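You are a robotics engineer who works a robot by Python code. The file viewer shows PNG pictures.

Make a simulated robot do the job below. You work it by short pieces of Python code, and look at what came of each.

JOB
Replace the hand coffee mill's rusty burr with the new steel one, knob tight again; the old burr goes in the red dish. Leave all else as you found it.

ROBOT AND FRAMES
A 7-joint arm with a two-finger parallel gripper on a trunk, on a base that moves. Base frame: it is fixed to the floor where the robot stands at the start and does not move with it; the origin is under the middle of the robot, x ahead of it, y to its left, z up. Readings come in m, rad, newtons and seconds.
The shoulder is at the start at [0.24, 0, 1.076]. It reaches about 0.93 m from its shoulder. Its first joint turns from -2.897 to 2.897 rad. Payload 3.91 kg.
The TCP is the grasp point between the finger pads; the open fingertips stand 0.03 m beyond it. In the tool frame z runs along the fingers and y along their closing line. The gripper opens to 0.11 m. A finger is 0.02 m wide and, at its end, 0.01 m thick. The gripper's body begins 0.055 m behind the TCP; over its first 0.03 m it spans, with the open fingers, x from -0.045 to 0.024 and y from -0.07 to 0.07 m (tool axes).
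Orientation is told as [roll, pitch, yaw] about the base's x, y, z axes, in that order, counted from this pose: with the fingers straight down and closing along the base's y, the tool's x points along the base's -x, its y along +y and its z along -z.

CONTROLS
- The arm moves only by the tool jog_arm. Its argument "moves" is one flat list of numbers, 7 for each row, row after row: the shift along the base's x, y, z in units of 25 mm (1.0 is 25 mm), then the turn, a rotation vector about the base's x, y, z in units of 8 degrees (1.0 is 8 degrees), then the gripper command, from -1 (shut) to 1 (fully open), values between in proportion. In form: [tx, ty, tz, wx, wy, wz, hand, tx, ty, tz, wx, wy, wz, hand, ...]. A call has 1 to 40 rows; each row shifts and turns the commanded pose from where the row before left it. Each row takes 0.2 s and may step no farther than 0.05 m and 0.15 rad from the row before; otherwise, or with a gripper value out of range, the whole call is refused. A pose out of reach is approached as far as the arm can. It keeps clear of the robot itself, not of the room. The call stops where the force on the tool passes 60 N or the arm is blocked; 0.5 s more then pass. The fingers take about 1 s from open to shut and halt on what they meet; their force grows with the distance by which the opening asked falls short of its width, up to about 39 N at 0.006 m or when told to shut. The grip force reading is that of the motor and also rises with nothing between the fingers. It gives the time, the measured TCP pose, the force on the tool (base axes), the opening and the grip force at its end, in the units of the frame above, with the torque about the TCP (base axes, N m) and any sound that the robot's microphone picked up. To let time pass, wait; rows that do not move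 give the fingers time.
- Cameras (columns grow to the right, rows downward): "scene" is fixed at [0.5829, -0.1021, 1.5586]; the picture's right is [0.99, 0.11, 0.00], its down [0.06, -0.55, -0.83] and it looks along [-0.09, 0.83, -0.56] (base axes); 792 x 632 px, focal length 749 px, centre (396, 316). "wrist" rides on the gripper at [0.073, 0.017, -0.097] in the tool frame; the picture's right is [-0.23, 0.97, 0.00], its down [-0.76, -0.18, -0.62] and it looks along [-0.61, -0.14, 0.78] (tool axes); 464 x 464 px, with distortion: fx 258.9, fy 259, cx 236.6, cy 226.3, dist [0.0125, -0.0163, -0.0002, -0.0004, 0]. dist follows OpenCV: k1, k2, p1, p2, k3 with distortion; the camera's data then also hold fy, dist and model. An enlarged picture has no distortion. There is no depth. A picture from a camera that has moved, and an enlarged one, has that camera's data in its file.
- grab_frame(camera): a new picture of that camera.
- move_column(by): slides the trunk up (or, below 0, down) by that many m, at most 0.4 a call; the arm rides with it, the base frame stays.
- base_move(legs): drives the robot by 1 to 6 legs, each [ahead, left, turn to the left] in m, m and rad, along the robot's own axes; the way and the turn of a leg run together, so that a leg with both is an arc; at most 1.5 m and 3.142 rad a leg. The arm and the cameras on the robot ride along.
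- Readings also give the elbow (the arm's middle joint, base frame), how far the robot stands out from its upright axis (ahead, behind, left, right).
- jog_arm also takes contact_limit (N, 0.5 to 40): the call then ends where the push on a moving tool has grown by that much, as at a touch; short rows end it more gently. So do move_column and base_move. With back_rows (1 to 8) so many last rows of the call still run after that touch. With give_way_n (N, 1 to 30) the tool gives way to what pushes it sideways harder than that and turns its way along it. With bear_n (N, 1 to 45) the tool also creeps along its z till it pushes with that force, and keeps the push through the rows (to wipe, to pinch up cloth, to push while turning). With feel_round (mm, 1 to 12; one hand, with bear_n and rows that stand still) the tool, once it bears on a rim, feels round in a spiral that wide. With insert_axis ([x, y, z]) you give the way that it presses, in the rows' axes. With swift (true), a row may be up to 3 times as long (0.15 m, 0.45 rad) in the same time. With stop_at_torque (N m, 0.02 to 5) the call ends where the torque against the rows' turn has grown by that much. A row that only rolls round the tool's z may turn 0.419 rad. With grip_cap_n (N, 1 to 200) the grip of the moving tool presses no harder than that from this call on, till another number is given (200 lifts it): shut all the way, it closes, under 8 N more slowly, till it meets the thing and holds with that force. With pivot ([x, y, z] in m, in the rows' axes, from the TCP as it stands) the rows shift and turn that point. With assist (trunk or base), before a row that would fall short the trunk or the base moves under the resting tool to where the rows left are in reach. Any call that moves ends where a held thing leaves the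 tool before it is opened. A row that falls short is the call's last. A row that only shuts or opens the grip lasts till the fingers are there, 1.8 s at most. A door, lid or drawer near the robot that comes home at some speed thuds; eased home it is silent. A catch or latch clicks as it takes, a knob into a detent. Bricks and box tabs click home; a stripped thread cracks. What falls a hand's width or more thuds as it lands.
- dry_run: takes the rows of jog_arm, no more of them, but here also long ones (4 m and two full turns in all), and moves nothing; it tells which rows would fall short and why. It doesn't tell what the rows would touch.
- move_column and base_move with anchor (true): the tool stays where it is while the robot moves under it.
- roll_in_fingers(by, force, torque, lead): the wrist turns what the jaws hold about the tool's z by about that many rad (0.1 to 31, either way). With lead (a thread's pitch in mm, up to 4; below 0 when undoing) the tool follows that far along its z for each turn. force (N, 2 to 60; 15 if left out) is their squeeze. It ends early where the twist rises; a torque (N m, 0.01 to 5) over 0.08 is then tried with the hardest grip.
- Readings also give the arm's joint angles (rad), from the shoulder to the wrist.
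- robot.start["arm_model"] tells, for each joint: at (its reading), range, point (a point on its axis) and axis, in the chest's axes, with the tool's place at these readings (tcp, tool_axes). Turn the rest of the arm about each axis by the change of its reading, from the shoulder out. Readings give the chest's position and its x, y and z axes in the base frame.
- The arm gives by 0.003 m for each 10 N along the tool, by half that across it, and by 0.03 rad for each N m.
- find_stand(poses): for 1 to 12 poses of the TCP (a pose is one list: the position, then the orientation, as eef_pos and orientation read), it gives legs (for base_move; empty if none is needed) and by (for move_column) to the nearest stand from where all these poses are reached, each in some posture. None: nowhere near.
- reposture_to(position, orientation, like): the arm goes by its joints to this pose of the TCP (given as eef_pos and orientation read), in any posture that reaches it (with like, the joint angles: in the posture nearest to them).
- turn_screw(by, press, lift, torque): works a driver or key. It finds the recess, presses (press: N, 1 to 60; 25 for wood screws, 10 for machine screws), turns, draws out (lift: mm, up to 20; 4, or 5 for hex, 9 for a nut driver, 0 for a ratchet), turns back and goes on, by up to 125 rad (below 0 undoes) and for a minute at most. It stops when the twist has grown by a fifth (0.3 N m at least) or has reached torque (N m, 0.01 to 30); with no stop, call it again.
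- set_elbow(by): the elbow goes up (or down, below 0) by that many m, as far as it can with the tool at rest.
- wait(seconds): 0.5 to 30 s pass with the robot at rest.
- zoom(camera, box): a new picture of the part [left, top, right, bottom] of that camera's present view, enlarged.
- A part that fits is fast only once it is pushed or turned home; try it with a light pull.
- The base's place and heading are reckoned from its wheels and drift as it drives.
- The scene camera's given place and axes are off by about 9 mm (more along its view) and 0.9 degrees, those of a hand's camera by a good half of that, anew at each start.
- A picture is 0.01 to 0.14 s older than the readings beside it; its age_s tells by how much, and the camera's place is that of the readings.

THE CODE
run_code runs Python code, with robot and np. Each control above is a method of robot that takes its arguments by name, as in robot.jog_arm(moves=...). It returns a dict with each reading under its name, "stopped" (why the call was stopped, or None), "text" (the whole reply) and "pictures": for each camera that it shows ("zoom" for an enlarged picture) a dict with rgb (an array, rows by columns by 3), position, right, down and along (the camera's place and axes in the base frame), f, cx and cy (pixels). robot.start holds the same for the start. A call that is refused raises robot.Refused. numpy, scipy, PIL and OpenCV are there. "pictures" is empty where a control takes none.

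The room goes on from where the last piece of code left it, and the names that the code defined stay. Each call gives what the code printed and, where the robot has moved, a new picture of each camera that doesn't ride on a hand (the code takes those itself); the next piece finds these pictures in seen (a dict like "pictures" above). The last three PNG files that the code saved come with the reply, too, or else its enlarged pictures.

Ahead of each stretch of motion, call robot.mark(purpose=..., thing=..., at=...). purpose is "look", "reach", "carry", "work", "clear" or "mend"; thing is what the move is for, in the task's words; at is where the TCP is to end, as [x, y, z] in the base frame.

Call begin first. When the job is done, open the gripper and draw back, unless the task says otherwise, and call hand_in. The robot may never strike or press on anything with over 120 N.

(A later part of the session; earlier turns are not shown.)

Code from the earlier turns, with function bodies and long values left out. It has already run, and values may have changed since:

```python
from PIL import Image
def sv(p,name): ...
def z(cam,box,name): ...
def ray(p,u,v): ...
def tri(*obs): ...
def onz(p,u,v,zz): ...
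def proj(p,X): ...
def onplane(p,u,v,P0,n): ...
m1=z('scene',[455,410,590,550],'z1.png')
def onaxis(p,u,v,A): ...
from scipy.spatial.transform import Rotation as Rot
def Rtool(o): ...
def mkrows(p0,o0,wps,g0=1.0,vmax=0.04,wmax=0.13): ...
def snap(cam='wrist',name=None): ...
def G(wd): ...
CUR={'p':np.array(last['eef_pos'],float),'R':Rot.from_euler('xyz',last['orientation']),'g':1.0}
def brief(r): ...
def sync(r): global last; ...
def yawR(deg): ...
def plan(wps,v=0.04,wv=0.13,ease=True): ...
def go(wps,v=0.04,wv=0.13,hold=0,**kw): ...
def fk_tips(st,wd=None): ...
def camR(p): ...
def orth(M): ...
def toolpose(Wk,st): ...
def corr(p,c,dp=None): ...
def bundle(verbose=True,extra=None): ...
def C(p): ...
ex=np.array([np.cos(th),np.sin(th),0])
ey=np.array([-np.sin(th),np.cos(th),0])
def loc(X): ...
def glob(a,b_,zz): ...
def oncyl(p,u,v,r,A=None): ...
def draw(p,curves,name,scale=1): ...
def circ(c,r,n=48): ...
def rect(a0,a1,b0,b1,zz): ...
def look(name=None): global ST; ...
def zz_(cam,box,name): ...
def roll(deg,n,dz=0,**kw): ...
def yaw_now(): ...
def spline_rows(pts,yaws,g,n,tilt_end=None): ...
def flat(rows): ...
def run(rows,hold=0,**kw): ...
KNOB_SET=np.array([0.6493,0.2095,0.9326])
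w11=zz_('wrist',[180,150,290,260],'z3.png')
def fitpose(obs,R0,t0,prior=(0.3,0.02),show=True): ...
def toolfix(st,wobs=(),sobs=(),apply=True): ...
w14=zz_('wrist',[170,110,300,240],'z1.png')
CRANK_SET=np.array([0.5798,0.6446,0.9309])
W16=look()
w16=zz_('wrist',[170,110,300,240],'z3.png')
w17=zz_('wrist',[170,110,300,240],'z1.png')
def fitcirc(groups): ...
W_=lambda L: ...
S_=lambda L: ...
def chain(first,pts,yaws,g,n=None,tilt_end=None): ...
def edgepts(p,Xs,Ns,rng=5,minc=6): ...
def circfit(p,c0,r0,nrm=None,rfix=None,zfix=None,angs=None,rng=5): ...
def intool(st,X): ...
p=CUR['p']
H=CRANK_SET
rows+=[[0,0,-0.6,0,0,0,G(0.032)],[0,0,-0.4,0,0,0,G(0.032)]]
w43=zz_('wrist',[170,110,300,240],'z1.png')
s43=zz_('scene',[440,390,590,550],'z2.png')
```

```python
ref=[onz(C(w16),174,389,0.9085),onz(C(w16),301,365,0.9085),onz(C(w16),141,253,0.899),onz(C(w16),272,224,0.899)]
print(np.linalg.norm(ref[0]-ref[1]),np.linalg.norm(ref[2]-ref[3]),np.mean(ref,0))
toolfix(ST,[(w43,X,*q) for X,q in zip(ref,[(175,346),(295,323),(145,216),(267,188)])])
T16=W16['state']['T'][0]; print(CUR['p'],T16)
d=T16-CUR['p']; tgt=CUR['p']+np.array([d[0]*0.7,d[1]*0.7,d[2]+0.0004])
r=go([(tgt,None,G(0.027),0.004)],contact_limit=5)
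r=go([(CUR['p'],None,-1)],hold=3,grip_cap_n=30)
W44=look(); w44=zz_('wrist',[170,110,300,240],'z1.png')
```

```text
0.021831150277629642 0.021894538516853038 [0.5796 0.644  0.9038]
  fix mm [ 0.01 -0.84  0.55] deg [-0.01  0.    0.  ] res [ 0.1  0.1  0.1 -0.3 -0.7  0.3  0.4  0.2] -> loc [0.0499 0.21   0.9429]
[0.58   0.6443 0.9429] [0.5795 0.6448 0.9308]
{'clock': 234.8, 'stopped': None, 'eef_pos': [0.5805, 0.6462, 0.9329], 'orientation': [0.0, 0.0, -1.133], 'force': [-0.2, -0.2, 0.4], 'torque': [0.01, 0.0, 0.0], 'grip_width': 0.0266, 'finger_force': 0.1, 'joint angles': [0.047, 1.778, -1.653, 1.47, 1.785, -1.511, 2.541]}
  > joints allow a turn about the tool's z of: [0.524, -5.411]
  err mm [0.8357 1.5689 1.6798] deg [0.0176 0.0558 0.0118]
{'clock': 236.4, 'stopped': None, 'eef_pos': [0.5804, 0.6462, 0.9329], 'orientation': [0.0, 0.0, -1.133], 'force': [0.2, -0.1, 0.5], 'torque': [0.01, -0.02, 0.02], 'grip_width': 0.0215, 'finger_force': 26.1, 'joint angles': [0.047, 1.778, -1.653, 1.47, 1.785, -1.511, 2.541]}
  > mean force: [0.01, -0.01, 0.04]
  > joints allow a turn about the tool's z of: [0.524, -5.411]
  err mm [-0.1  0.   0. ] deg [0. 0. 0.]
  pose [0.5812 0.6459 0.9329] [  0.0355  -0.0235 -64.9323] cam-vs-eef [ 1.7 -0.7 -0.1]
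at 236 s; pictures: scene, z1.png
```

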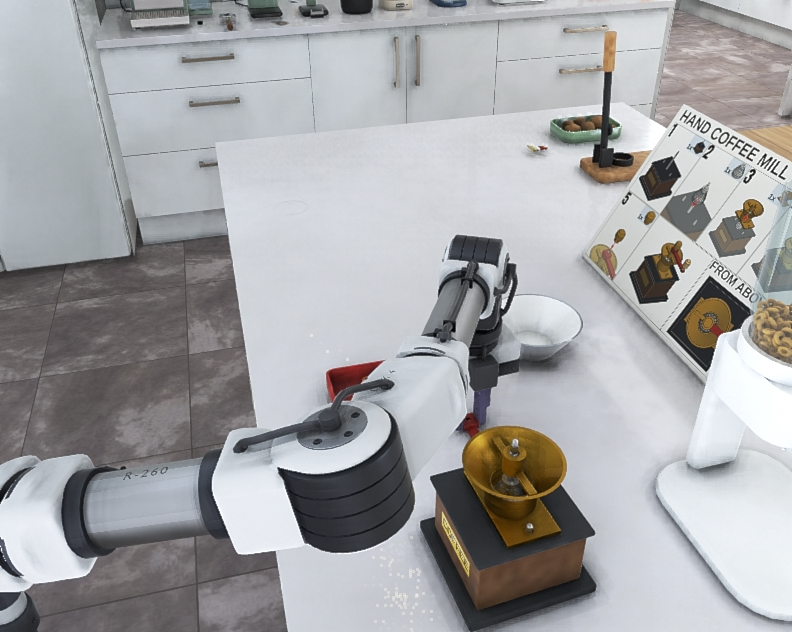

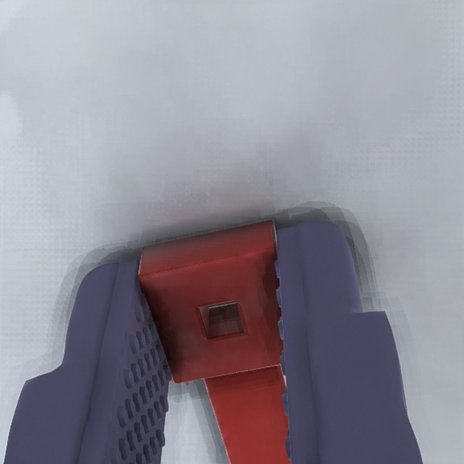

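```python
T=glob(0.0,0.001,1.087)
robot.mark(purpose='carry',thing='crank: back onto the square of the shaft',at=[float(x) for x in T])
p=CUR['p']
rows=spline_rows([(p[0],p[1],0.98),glob(0.048,0.205,1.06),glob(0.035,0.15,1.122),glob(0.01,0.05,1.128),(T[0],T[1],1.122)],[yaw_now()]+[-65.1]*5,-1,14)
rows+=[[0,0,x,0,0,0,-1] for x in (-0.25,-0.2)]
print(np.array([loc(q) for q in CUR['p']+np.cumsum(np.array(rows)[:,:3]*0.025,axis=0)])[3:10])
print(len(rows),robot.dry_run(moves=flat(rows))['text'])
r=run(rows,hold=1)
W45=look(); w45=zz_('wrist',[170,110,300,240],'z1.png'); s45=zz_('scene',[460,390,592,535],'z2.png'); s45b=zz_('scene',[460,390,592,495],'z3.png')
```

```text
[[0.0495 0.2078 1.0387]
 [0.0478 0.2045 1.0625]
 [0.0449 0.1932 1.0869]
 [0.0405 0.1738 1.1092]
 [0.0355 0.1522 1.1216]
 [0.03   0.1301 1.1243]
 [0.0235 0.1048 1.1263]]
16 every row is in reach
{'clock': 240.2, 'stopped': None, 'eef_pos': [0.6221, 0.4349, 1.1093], 'orientation': [0.0, 0.002, -1.133], 'force': [-1.2, 0.9, 0.3], 'torque': [0.06, 0.02, 0.02], 'grip_width': 0.0215, 'finger_force': 26.7, 'joint angles': [0.536, 1.958, -1.34, 1.545, 1.963, -1.792, 2.234]}
  > joints allow a turn about the tool's z of: [0.873, -5.236]
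  pose [0.6224 0.4343 1.1098] [  0.0107   0.0853 -64.9525] cam-vs-eef [ 0.7 -1.2  0.9]
at 240 s; pictures: scene, z1.png, z2.png, z3.png
```

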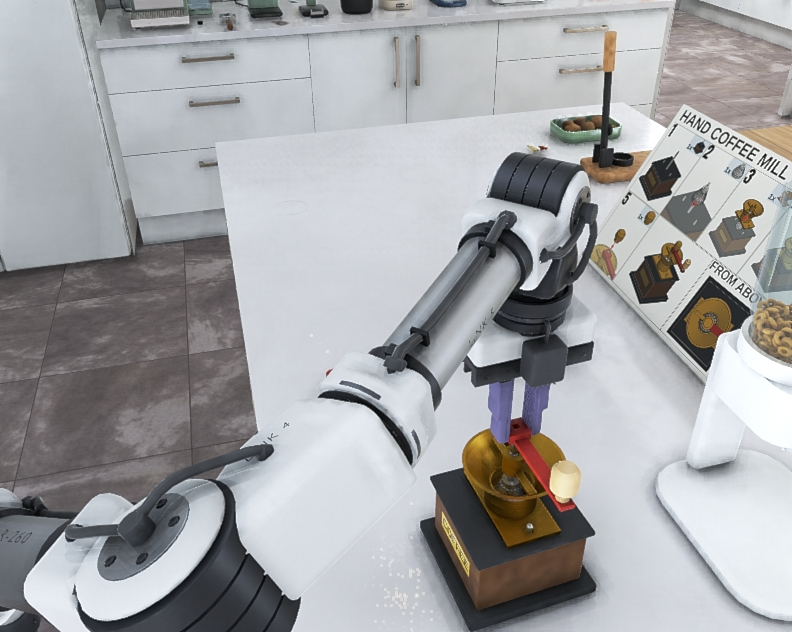

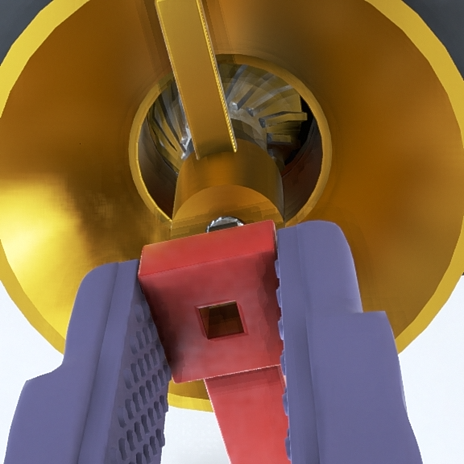

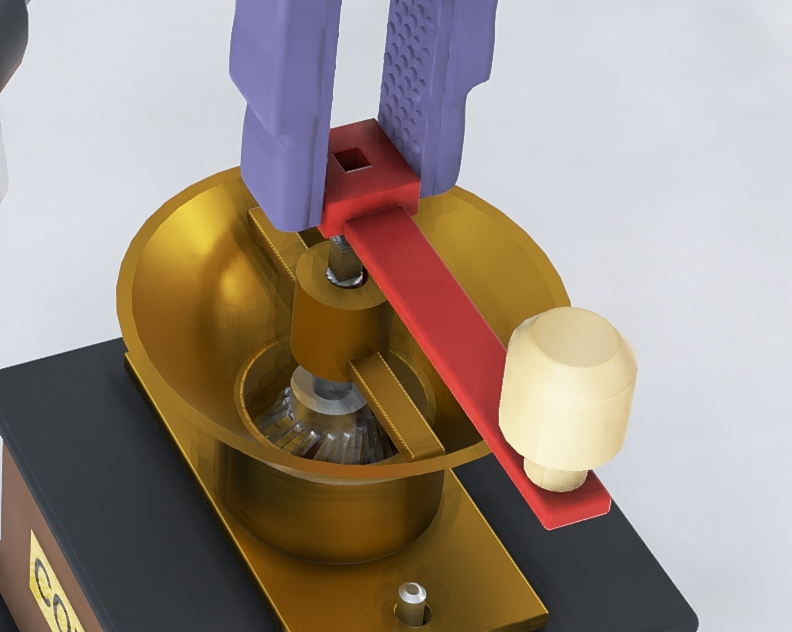

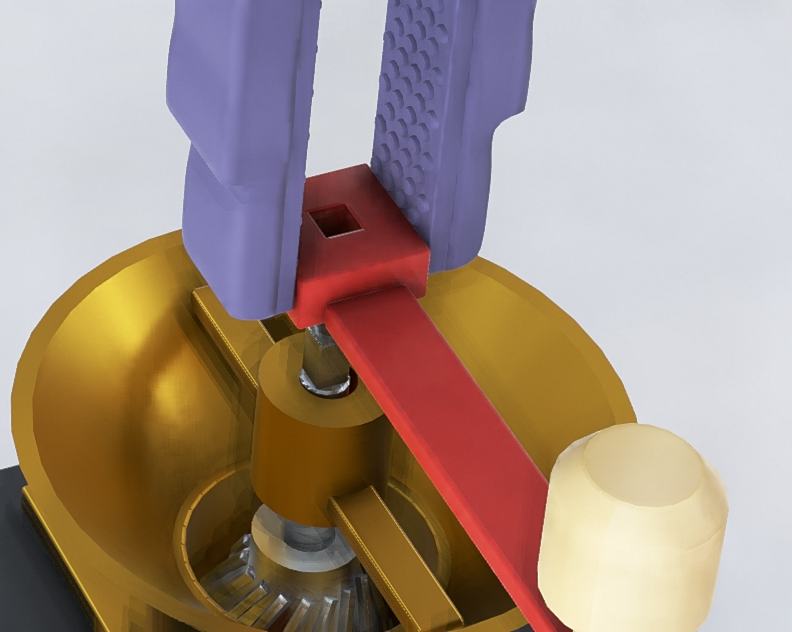

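```python
w45b=zz_('wrist',[140,70,330,260],'z1.png')
c0,r0=circfit(m1,glob(0,0,1.0446),0.05,zfix=1.0446,angs=list(range(130,290,4))+list(range(-10,60,4))); print('orig rim',loc(c0))
cs_,rs_=circfit(s43,glob(0.0006,0,1.0446),0.05,zfix=1.0446,angs=list(range(130,290,4))+list(range(-10,60,4))); print('rim now',loc(cs_))
RIMC=glob(0,0,1.0446)+(cs_-c0)
for nm,pp in (('w17',w17),('w14',w14)):
    c_,r_=circfit(pp,glob(0,0,1.0446),0.05,zfix=1.0446); print(nm,loc(c_))
cw_,rw_=circfit(w45b,RIMC,0.05,zfix=1.0446); print('wrist rim',loc(cw_),loc(RIMC))
X,e=tri((C(s45b),335.5,221),(C(w45),221.5,320.7)); print('hole',loc(X),e,intool(ST,X))
```

```text
circle [0.6231 0.4328 1.0446] 0.04978 n 54 mad 1.01
orig rim [-0.0001  0.      1.0446]
  circle [0.6236 0.4325 1.0446] 0.04977 n 56 mad 0.75
rim now [ 0.0002 -0.0005  1.0446]
  circle [0.6233 0.4321 1.0446] 0.04984 n 20 mad 0.44
w17 [-0.0002 -0.0007  1.0446]
  circle [0.6232 0.433  1.0446] 0.04995 n 16 mad 0.37
w14 [0.0001 0.0002 1.0446]
  circle [0.6236 0.4321 1.0446] 0.04987 n 47 mad 0.62
wrist rim [ 0.     -0.0008  1.0446] [ 0.0003 -0.0005  1.0446]
hole [-0.0001  0.001   1.0863] [0.0001, 0.0001] [-0.0007 -0.0001  0.0234]
at 240 s; pictures: z1.png
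```

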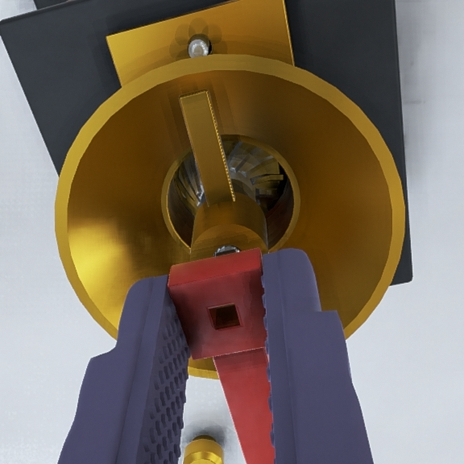

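```python
p=CUR['p']-ey*0.0008+ex*0.0001
r=go([((p[0],p[1],1.1055),None,-1,0.0025),((p[0],p[1],1.098),None,-1,0.002)],contact_limit=4)
W46=look(); w46=zz_('wrist',[190,160,280,250],'z1.png'); s46=zz_('scene',[460,390,592,495],'z3.png')
```

```text
{'clock': 241.9, 'stopped': None, 'eef_pos': [0.621, 0.4323, 1.0982], 'orientation': [0.002, 0.002, -1.133], 'force': [1.1, 1.1, -0.8], 'torque': [0.04, -0.01, 0.0], 'grip_width': 0.0215, 'finger_force': 26.5, 'joint angles': [0.548, 1.955, -1.356, 1.567, 1.963, -1.768, 2.236]}
  > joints allow a turn about the tool's z of: [0.873, -5.236]
  err mm [-1.8553 -1.3356  0.2   ] deg [ 0.0706 -0.0817  0.0362]
  pose [0.6219 0.4327 1.098 ] [  0.1161   0.1456 -64.9627] cam-vs-eef [ 1.8  0.9 -0.5]
at 242 s; pictures: scene, z1.png, z3.png
```

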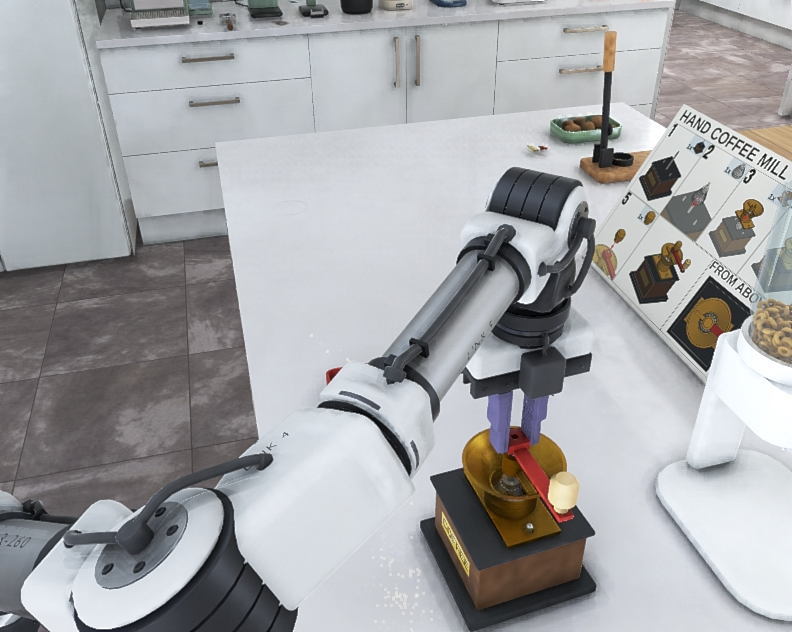

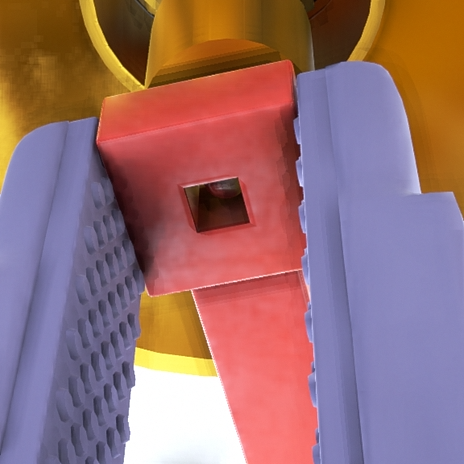

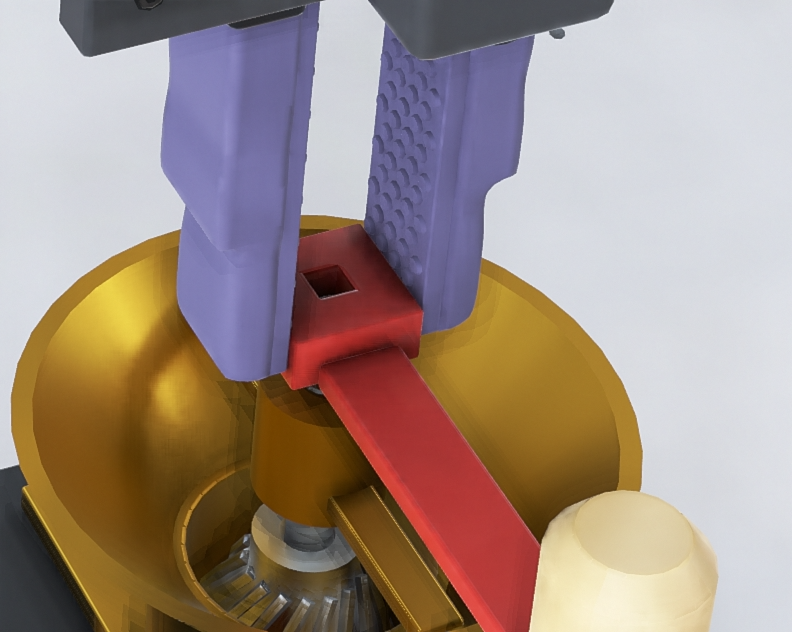

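```python
X,e=tri((C(s46),329.5,281.5),(C(w46),215.5,204)); L=loc(X); print('hole',L,e)
p=CUR['p']-0.7*(L[0]*ex+L[1]*ey)
r=go([((p[0],p[1],1.097),None,-1,0.001),((p[0],p[1],1.084),None,-1,0.002)],contact_limit=6)
W47=look(); w47=zz_('wrist',[190,160,280,250],'z1.png'); s47=zz_('scene',[455,410,590,550],'z3.png')
```

```text
hole [-0.001   0.0001  1.0748] [0.0004, 0.0004]
{'clock': 244.4, 'stopped': "stopped in row 9: the force on the tool changed by as much as was asked; the commanded pose now lies on the row's line, as far along as the tool got", 'eef_pos': [0.6225, 0.4337, 1.0886], 'orientation': [0.002, 0.0, -1.133], 'force': [1.0, 0.0, -0.1], 'torque': [0.02, 0.02, 0.0], 'grip_width': 0.0215, 'finger_force': 26.7, 'joint angles': [0.548, 1.939, -1.365, 1.583, 1.948, -1.758, 2.243]}
  > joints allow a turn about the tool's z of: [0.873, -5.236]
  > stopped in row 9: the force on the tool changed by as much as was asked; the commanded pose now lies on the row's line, as far along as the tool got
  err mm [-0.0755  0.722   4.6   ] deg [-0.1326 -0.0603  0.0466]
  pose [0.6231 0.4338 1.0893] [  0.0688  -0.0083 -64.8758] cam-vs-eef [1.2 0.3 1.4]
at 244 s; pictures: scene, z1.png, z3.png
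```

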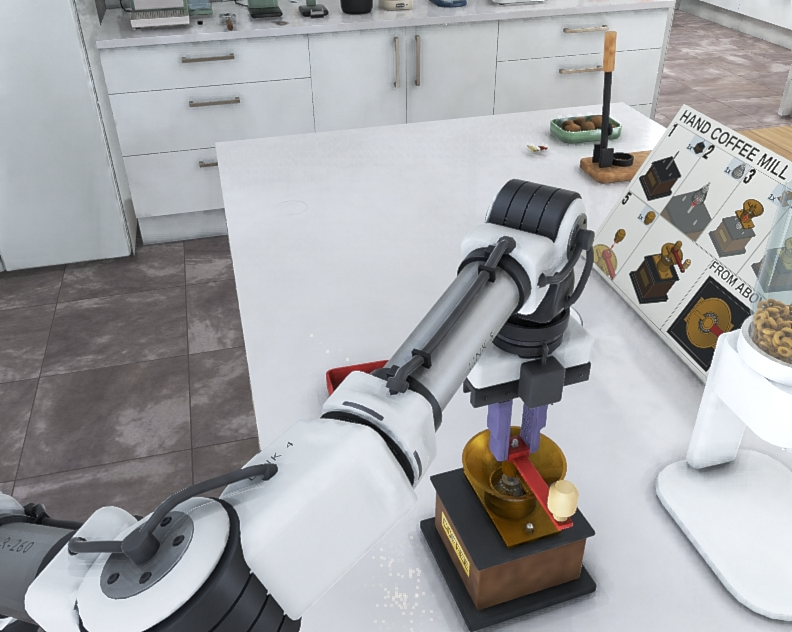

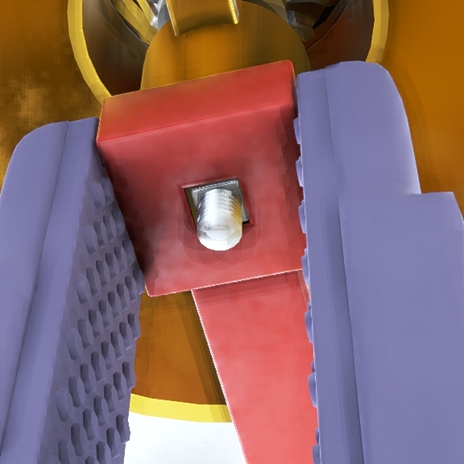

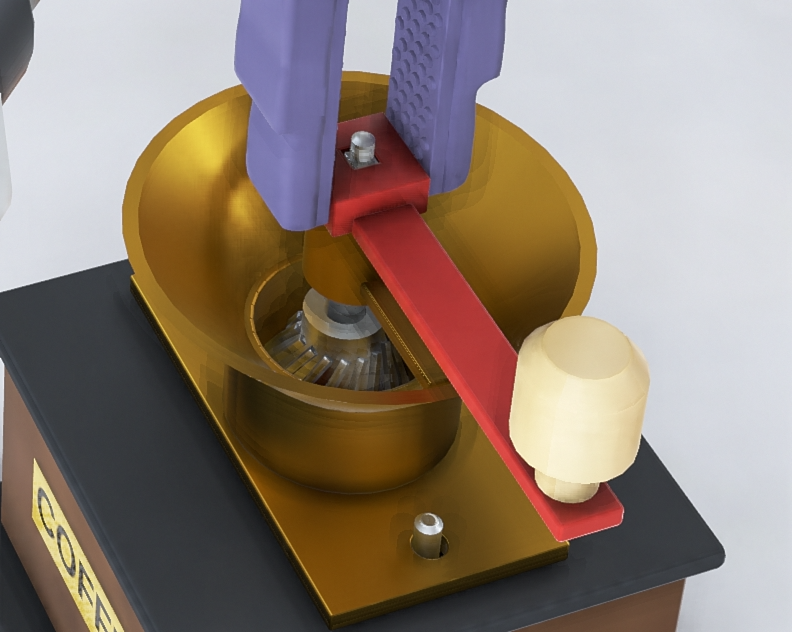

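```python
robot.mark(purpose='clear',thing='crank',at=[0.623,0.4335,1.13])
r=go([(CUR['p'],None,G(0.04))],hold=1)
W48=look(); s48=zz_('scene',[455,410,590,550],'z3.png')
robot.mark(purpose='reach',thing='knob',at=[float(x) for x in KNOB_SET])
p=CUR['p']; H=KNOB_SET
rows=chain([((p[0],p[1],1.118),None,G(0.04),0.015)],[(0.615,0.41,1.14),(0.615,0.32,1.135),(0.64,0.235,1.07),(H[0],H[1],1.0),(H[0],H[1],0.975)],[yaw_now(),-60,-40,-10,0,0],G(0.04),13)
rows+=[[0,0,-0.6,0,0,0,G(0.04)],[0,0,-0.4,0,0,0,G(0.04)]]
print((CUR['p']+np.cumsum(np.array(rows)[:,:3]*0.025,axis=0)))
print(len(rows),robot.dry_run(moves=flat(rows))['text'])
```

```text
{'clock': 245.2, 'stopped': None, 'eef_pos': [0.6221, 0.434, 1.0881], 'orientation': [0.0, 0.0, -1.133], 'force': [0.2, -0.4, 0.3], 'torque': [0.01, -0.02, -0.01], 'grip_width': 0.0402, 'finger_force': 0.0, 'joint angles': [0.548, 1.939, -1.365, 1.585, 1.948, -1.756, 2.244]}
  > mean force: [0.47, -0.14, 0.29]
  > joints allow a turn about the tool's z of: [0.873, -5.236]
  err mm [-1.0032  0.1648 -1.2072] deg [-0.0217  0.0658 -0.0403]
  pose [0.6227 0.4347 1.0877] [  0.0362  -0.0016 -64.8865] cam-vs-eef [ 1.2  1.3 -0.8]
[[0.6227 0.4347 1.0978]
 [0.6227 0.4347 1.1079]
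 [0.6227 0.4347 1.118 ]
 [0.6151 0.4125 1.1397]
 [0.615  0.3868 1.1396]
 [0.615  0.3589 1.1383]
 [0.615  0.3326 1.1363]
 [0.6154 0.3112 1.1334]
 [0.6185 0.2922 1.1262]
 [0.6238 0.2748 1.1148]
 [0.6302 0.259  1.1002]
 [0.6363 0.2447 1.0834]
 [0.6411 0.2317 1.0648]
 [0.6461 0.218  1.0375]
 [0.6492 0.2098 1.0057]
 [0.6493 0.2095 0.975 ]
 [0.6493 0.2095 0.96  ]
 [0.6493 0.2095 0.95  ]]
18 every row is in reach
at 245 s; pictures: scene, z3.png
```

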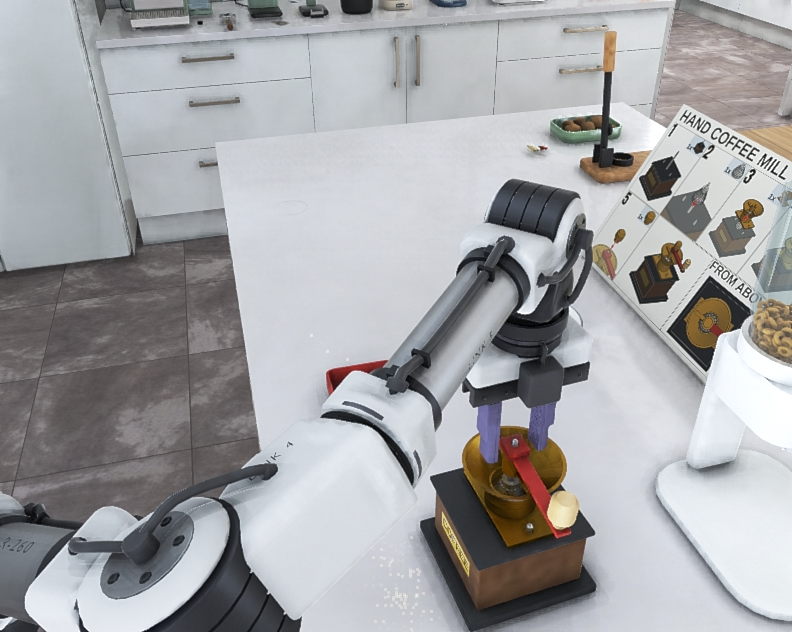

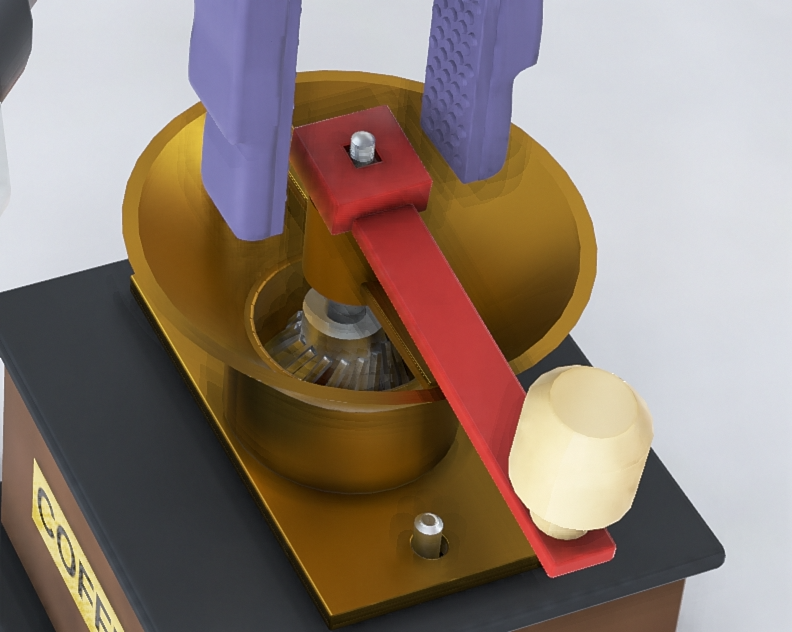

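```python
r=run(rows,hold=1)
W49=look(); w49=zz_('wrist',[180,130,290,240],'z1.png')
```

```text
{'clock': 249.3, 'stopped': None, 'eef_pos': [0.6478, 0.2079, 0.9503], 'orientation': [0.005, -0.005, 0.0], 'force': [1.6, -0.1, 0.9], 'torque': [0.03, 0.03, 0.01], 'grip_width': 0.0402, 'finger_force': 0.1, 'joint angles': [1.002, 1.665, -1.452, 1.717, 1.681, -1.669, 0.731]}
  > joints allow a turn about the tool's z of: [2.443, -3.665]
  pose [0.6481 0.2076 0.9504] [ 0.2457 -0.2497 -0.0582] cam-vs-eef [ 0.6 -0.5  0.1]
at 249 s; pictures: scene, z1.png
```

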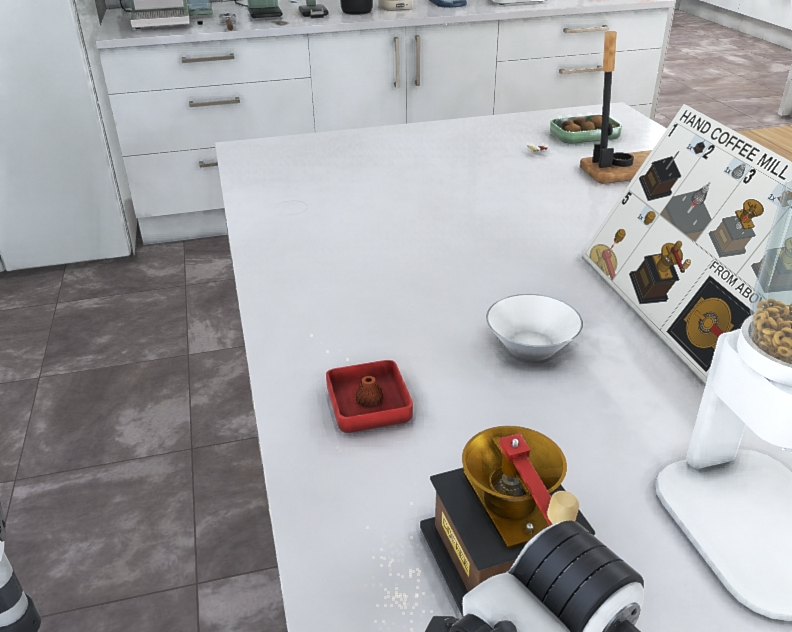

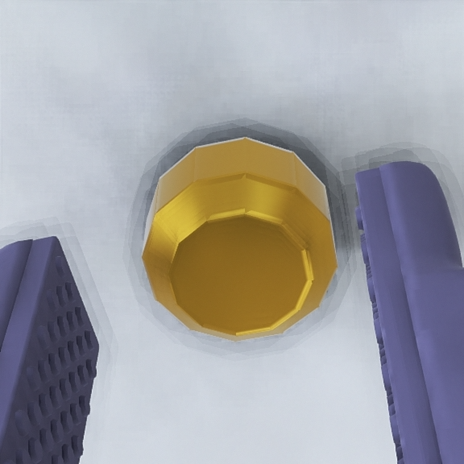

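```python
def knobfit(p,pts,z0,R0=0.01405):
    q=C(p); best=None
    def f(zz):
        V=np.array([onz(q,u,v,zz) for u,v in pts])[:,:2]
        A=np.c_[2*V,np.ones(len(V))]; s=np.linalg.lstsq(A,(V**2).sum(1),rcond=None)[0]
        return s[:2],np.sqrt(s[2]+s[:2]@s[:2]),V
    from scipy.optimize import brentq
    zz=brentq(lambda zz:f(zz)[1]-R0,z0-0.02,z0+0.02); c,r,V=f(zz)
    a=np.angle(np.exp(12j*np.arctan2(*(V-c).T[::-1])).mean())/12
    return np.r_[c,zz],np.degrees(a)%30
K,a=knobfit(w49,[(245,174),(194,182),(157,214),(141,257),(155,299),(189,329),(237,340),(284,333),(320,307),(337,266),(329,222),(295,187)],0.92)
print(K,a,intool(ST,K))
K2=np.mean([onz(C(w49),u,v,0.9195) for u,v in [(245,174),(194,182),(157,214),(141,257),(155,299),(189,329),(237,340),(284,333),(320,307),(337,266),(329,222),(295,187)]],0); print(K2)
```

```text
[0.6504 0.2101 0.9168] 13.900937260675745 [-0.0022  0.0023  0.0336]
[0.6488 0.2105 0.9195]
at 249 s; pictures: none, as the robot has not moved
```

```python
r=go([((0.6489,0.2097,0.9332),Rot.from_euler('xyz',np.radians([0.12,-0.12,-0.6])),G(0.034),0.006)],hold=1)
r=go([(CUR['p'],None,-1)],hold=3,grip_cap_n=20)
W50=look(); w50=zz_('wrist',[180,150,290,260],'z1.png')
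Image.fromarray(np.hstack([w50['rgb'],w11['rgb']])).save('z1.png')
```

```text
{'clock': 250.3, 'stopped': None, 'eef_pos': [0.6495, 0.2103, 0.9333], 'orientation': [0.0, 0.004, -0.011], 'force': [0.8, -0.4, 0.9], 'torque': [0.0, 0.0, 0.04], 'grip_width': 0.0342, 'finger_force': 0.1, 'joint angles': [0.993, 1.641, -1.475, 1.716, 1.658, -1.656, 0.744]}
  > joints allow a turn about the tool's z of: [2.269, -3.665]
  err mm [0.6 0.6 0.1] deg [-0.1162  0.3505 -0.0301]
{'clock': 251.9, 'stopped': None, 'eef_pos': [0.6495, 0.2103, 0.9333], 'orientation': [0.0, 0.004, -0.011], 'force': [0.0, 0.6, -0.7], 'torque': [-0.01, 0.02, 0.02], 'grip_width': 0.0272, 'finger_force': 18.8, 'joint angles': [0.993, 1.641, -1.475, 1.716, 1.658, -1.656, 0.744]}
  > mean force: [0.08, 0.12, -0.11]
  > joints allow a turn about the tool's z of: [2.269, -3.665]
  err mm [0. 0. 0.] deg [0. 0. 0.]
  pose [0.6503 0.2104 0.9336] [ 0.0985  0.2157 -0.6877] cam-vs-eef [1.5 0.2 0.6]
at 252 s; pictures: scene, z1.png
```

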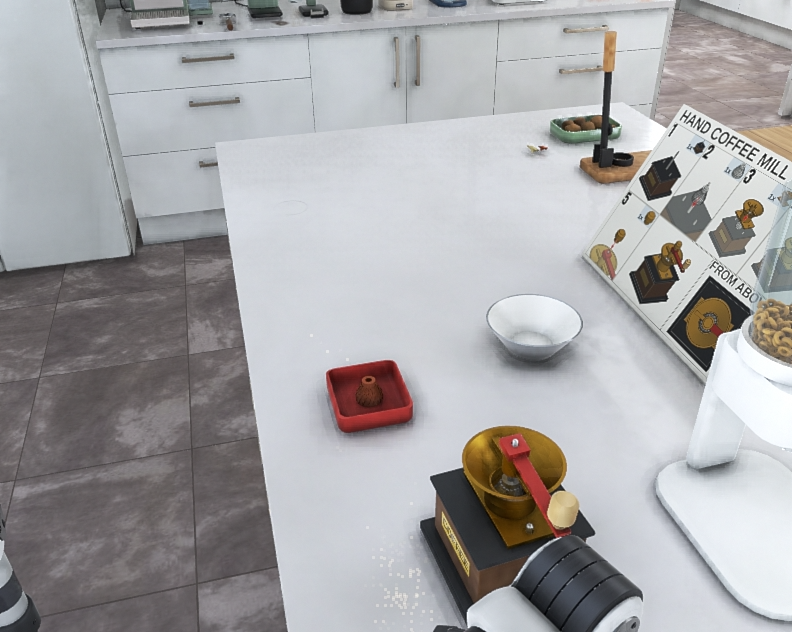

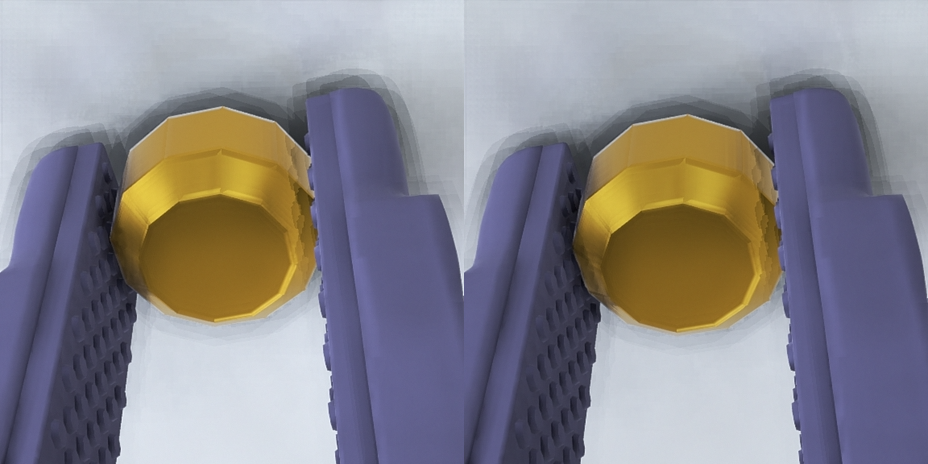

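```python
T=glob(0.0003,0.0001,1.112)
robot.mark(purpose='carry',thing='knob: onto the stud',at=[float(T[0]),float(T[1]),1.102])
p=CUR['p']
rows=spline_rows([(p[0],p[1],0.98),(0.64,0.235,1.08),(0.618,0.31,1.138),(0.62,0.40,1.138),(T[0],T[1],1.124)],[yaw_now(),0,8,22,36,40],-1,14)
rows+=[[0,0,x,0,0,0,-1] for x in (-0.28,-0.2)]
print(len(rows),robot.dry_run(moves=flat(rows))['text'])
r=run(rows,hold=1)
W51=look(); w51=zz_('wrist',[180,150,290,260],'z1.png'); s51=zz_('scene',[460,370,592,475],'z2.png'); w51b=zz_('wrist',[140,70,330,260],'z3.png')
```

```text
16 every row is in reach
{'clock': 255.5, 'stopped': None, 'eef_pos': [0.6223, 0.4335, 1.1111], 'orientation': [-0.002, -0.004, 0.694], 'force': [-0.5, -0.5, -0.5], 'torque': [-0.01, 0.02, 0.0], 'grip_width': 0.0272, 'finger_force': 17.9, 'joint angles': [0.532, 1.934, -1.309, 1.548, 1.936, -1.82, 0.419]}
  > joints allow a turn about the tool's z of: [2.618, -3.316]
  pose [0.6222 0.4336 1.1117] [-0.181  -0.2521 39.7007] cam-vs-eef [-0.2  0.2  1.2]
at 256 s; pictures: scene, z1.png, z2.png, z3.png
```

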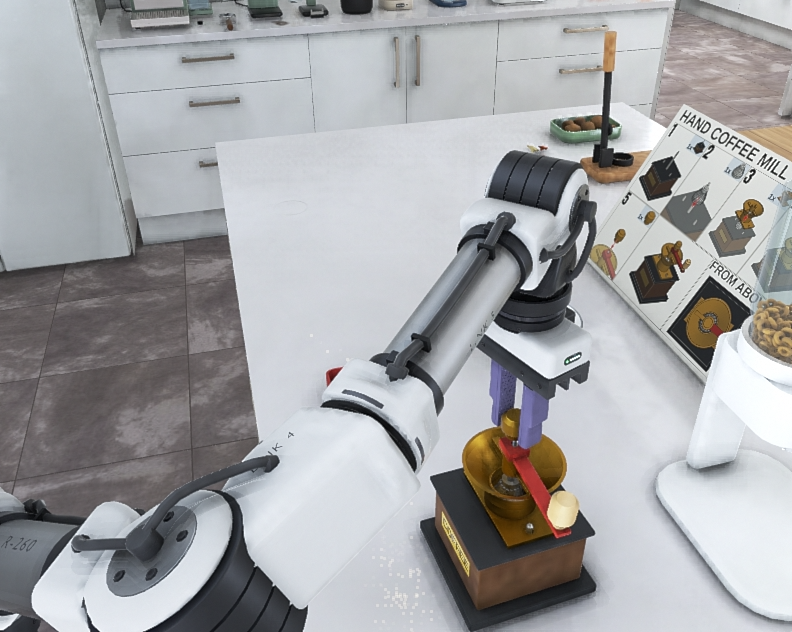

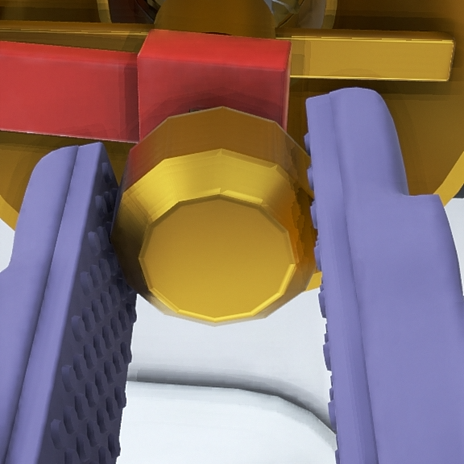

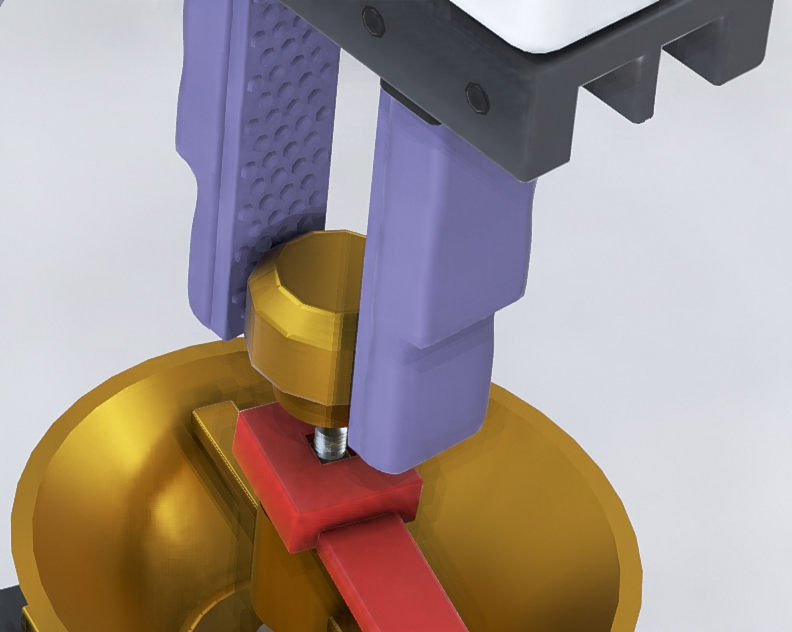

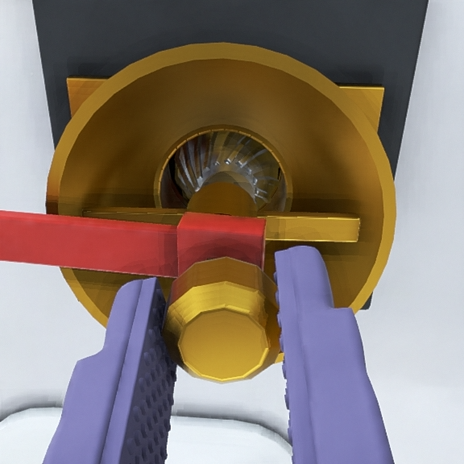

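```python
cw_,rw_=circfit(w51b,RIMC,0.05,zfix=1.0446); print('wrist rim',loc(cw_),loc(RIMC))
d=(RIMC-cw_); t,Rt=ST['T']; ST['T']=(t+d*0.8,Rt); CUR['p']=ST['T'][0].copy()
X,e=tri((C(s51),337,272),(C(w51),218,258)); L=loc(X); print('knob top',L,e,intool(ST,X),'tcp',loc(CUR['p']))
draw(s51,[circ(X+[0,0,-0.004],0.014),circ(X+[0,0,-0.0145],0.014),circ(X+[0,0,-0.0245],0.0085),circ(X,0.0098)],'z2.png')
```

```text
circle [0.6237 0.4322 1.0446] 0.04991 n 44 mad 0.53
wrist rim [ 0.0002 -0.0008  1.0446] [ 0.0003 -0.0005  1.0446]
knob top [-0.0006  0.0013  1.1005] [0.0002, 0.0002] [0.0002 0.     0.0113] tcp [-0.0005  0.0014  1.1117]
at 256 s; pictures: z2.png
```

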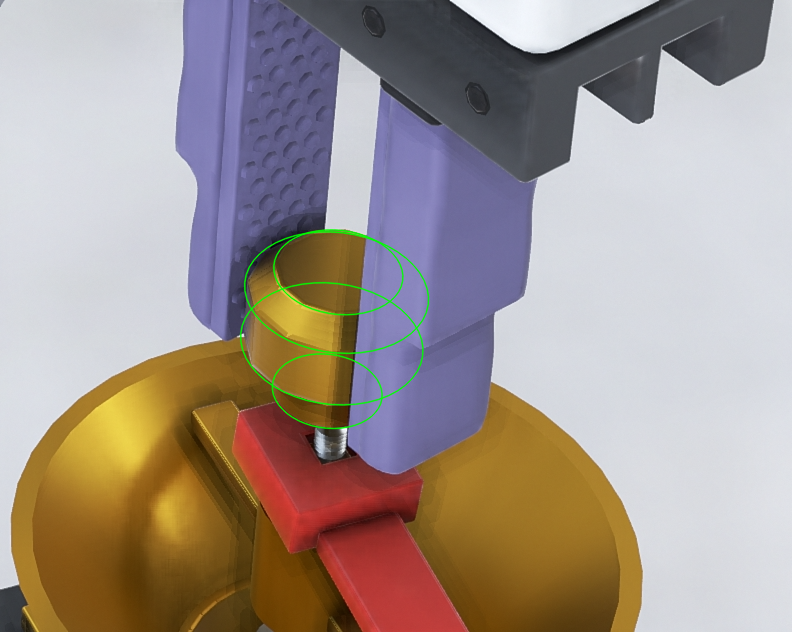

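```python
p=CUR['p']+ex*0.0004-ey*0.0010
r=go([((p[0],p[1],1.108),None,-1,0.002),((p[0],p[1],1.099),None,-1,0.0015)],contact_limit=3.5)
W52=look(); w52=zz_('wrist',[180,150,290,260],'z1.png'); s52=zz_('scene',[460,370,592,475],'z2.png'); w52b=zz_('wrist',[140,70,330,260],'z3.png')
def fixrim(pb):
    cw_,rw_=circfit(pb,RIMC,0.05,zfix=1.0446); t,Rt=ST['T']; ST['T']=(t+(RIMC-cw_)*0.8,Rt); CUR['p']=ST['T'][0].copy(); print('tcp',loc(CUR['p']))
fixrim(w52b)
```

```text
{'clock': 257.6, 'stopped': "stopped in row 8: the force on the tool changed by as much as was asked; the commanded pose now lies on the row's line, as far along as the tool got", 'eef_pos': [0.6235, 0.4329, 1.1037], 'orientation': [-0.002, -0.004, 0.694], 'force': [1.1, 0.6, -0.3], 'torque': [0.0, 0.0, 0.02], 'grip_width': 0.0272, 'finger_force': 18.9, 'joint angles': [0.536, 1.92, -1.316, 1.562, 1.922, -1.81, 0.422]}
  > joints allow a turn about the tool's z of: [2.618, -3.491]
  > stopped in row 8: the force on the tool changed by as much as was asked; the commanded pose now lies on the row's line, as far along as the tool got
  err mm [ 0.5198 -0.1909  4.7   ] deg [0.0364 0.0601 0.0628]
  pose [0.6241 0.4326 1.1037] [-0.1661 -0.2573 39.7393] cam-vs-eef [ 1.1 -0.5  0. ]
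  circle [0.6251 0.4321 1.0446] 0.05013 n 45 mad 0.64
tcp [-0.0002  0.0002  1.1037]
at 258 s; pictures: scene, z1.png, z2.png, z3.png
```

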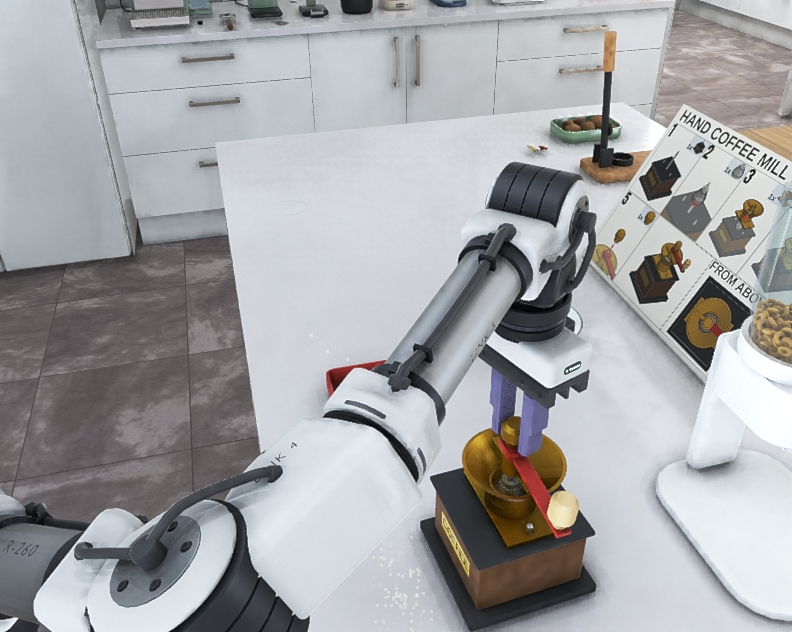

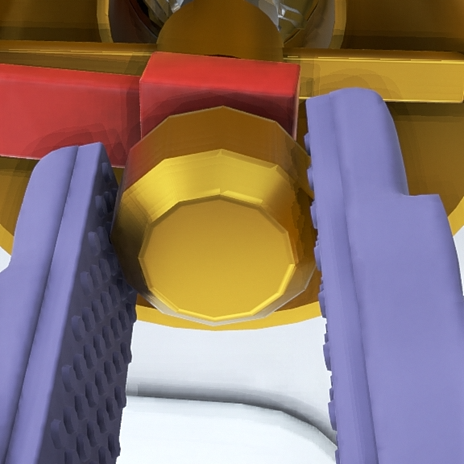

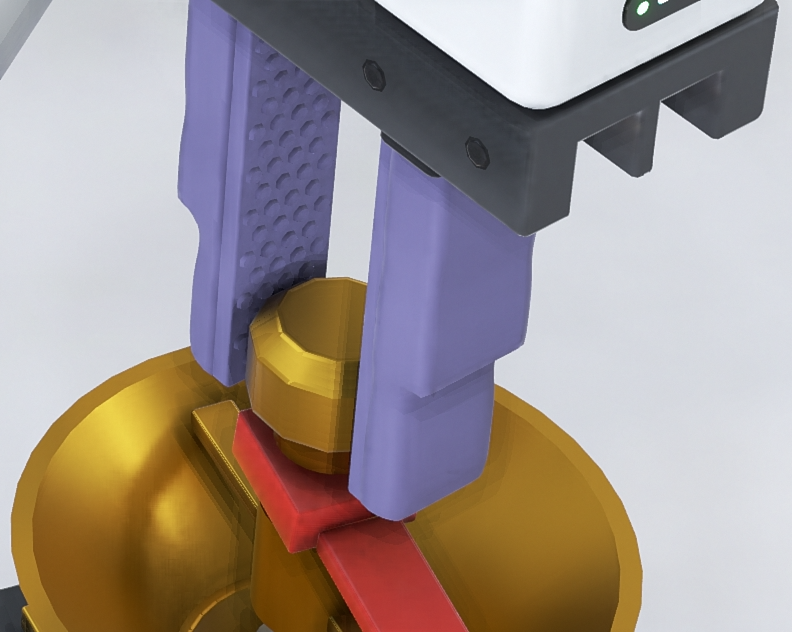

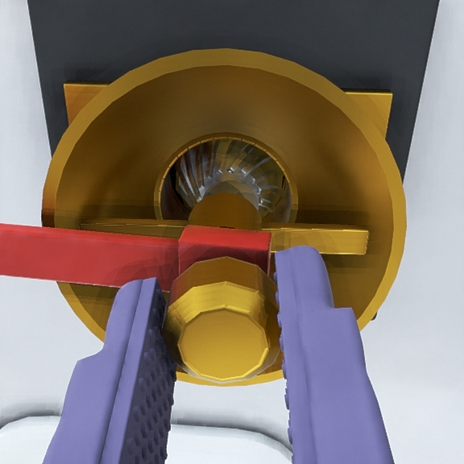

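```python
robot.mark(purpose='work',thing='knob: screw it down tight',at=[0.6232,0.4328,1.099])
r=roll(-135,18,bear_n=4)
W53=look(); w53=zz_('wrist',[180,150,290,260],'z1.png'); s53=zz_('scene',[460,370,592,475],'z2.png')
```

```text
{'clock': 261.6, 'stopped': None, 'eef_pos': [0.6233, 0.4327, 1.1032], 'orientation': [0.006, -0.002, -1.66], 'force': [0.9, -3.0, 2.1], 'torque': [0.0, 0.01, 0.05], 'grip_width': 0.0272, 'finger_force': 18.3, 'joint angles': [0.567, 2.091, -1.482, 1.56, 2.087, -1.653, 2.702]}
  > joints allow a turn about the tool's z of: [0.349, -5.76]
  pose [0.6237 0.4329 1.1026] [  0.3561  -0.0786 -95.1339] cam-vs-eef [ 0.8  0.4 -1.3]
at 262 s; pictures: scene, z1.png, z2.png
```

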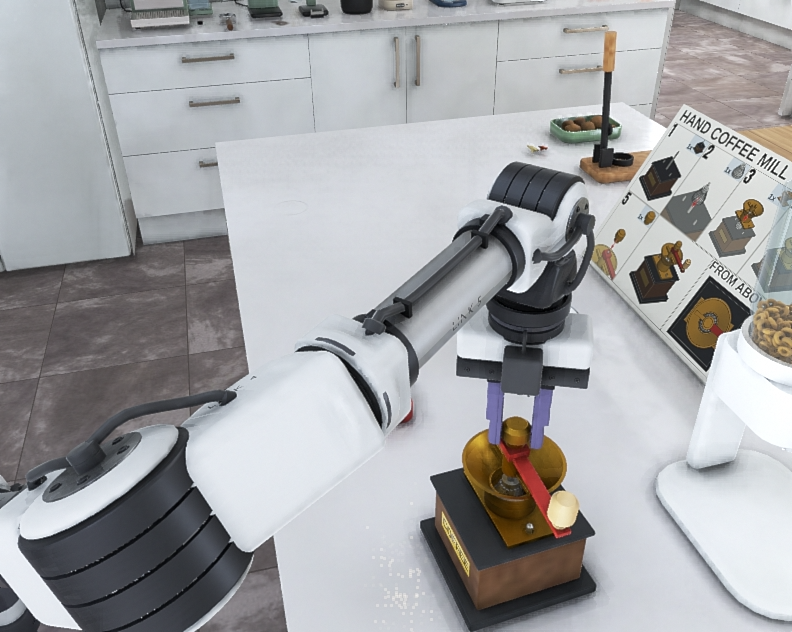

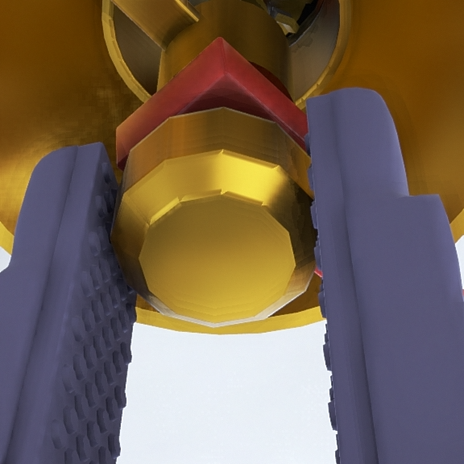

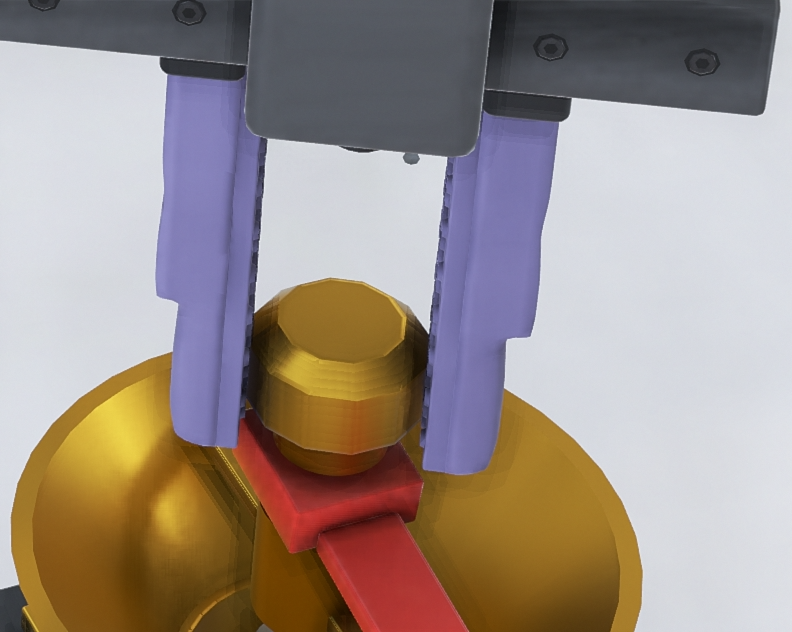

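```python
r=robot.roll_in_fingers(by=15.0,force=15,lead=0.8); sync(r); brief(r)
W54=look(); w54=zz_('wrist',[180,150,290,260],'z1.png'); s54=zz_('scene',[460,370,592,475],'z2.png')
```

```text
{'clock': 317.9, 'stopped': None, 'eef_pos': [0.6236, 0.4327, 1.1004], 'orientation': [-0.008, -0.015, -0.963], 'force': [0.0, 0.8, -0.2], 'torque': [0.01, 0.01, 0.0], 'grip_width': 0.042, 'finger_force': 0.1, 'joint angles': [0.461, 1.733, -1.14, 1.559, 1.733, -2.011, 2.131]}
  > mean force: [0.01, 0.02, -0.07]
  > fingers rolled: 14.992
  > strokes: 6
  pose [0.6243 0.4322 1.1008] [ -0.4004  -0.8341 -55.1658] cam-vs-eef [ 1.4 -0.9  0.8]
at 318 s; pictures: scene, z1.png, z2.png
```

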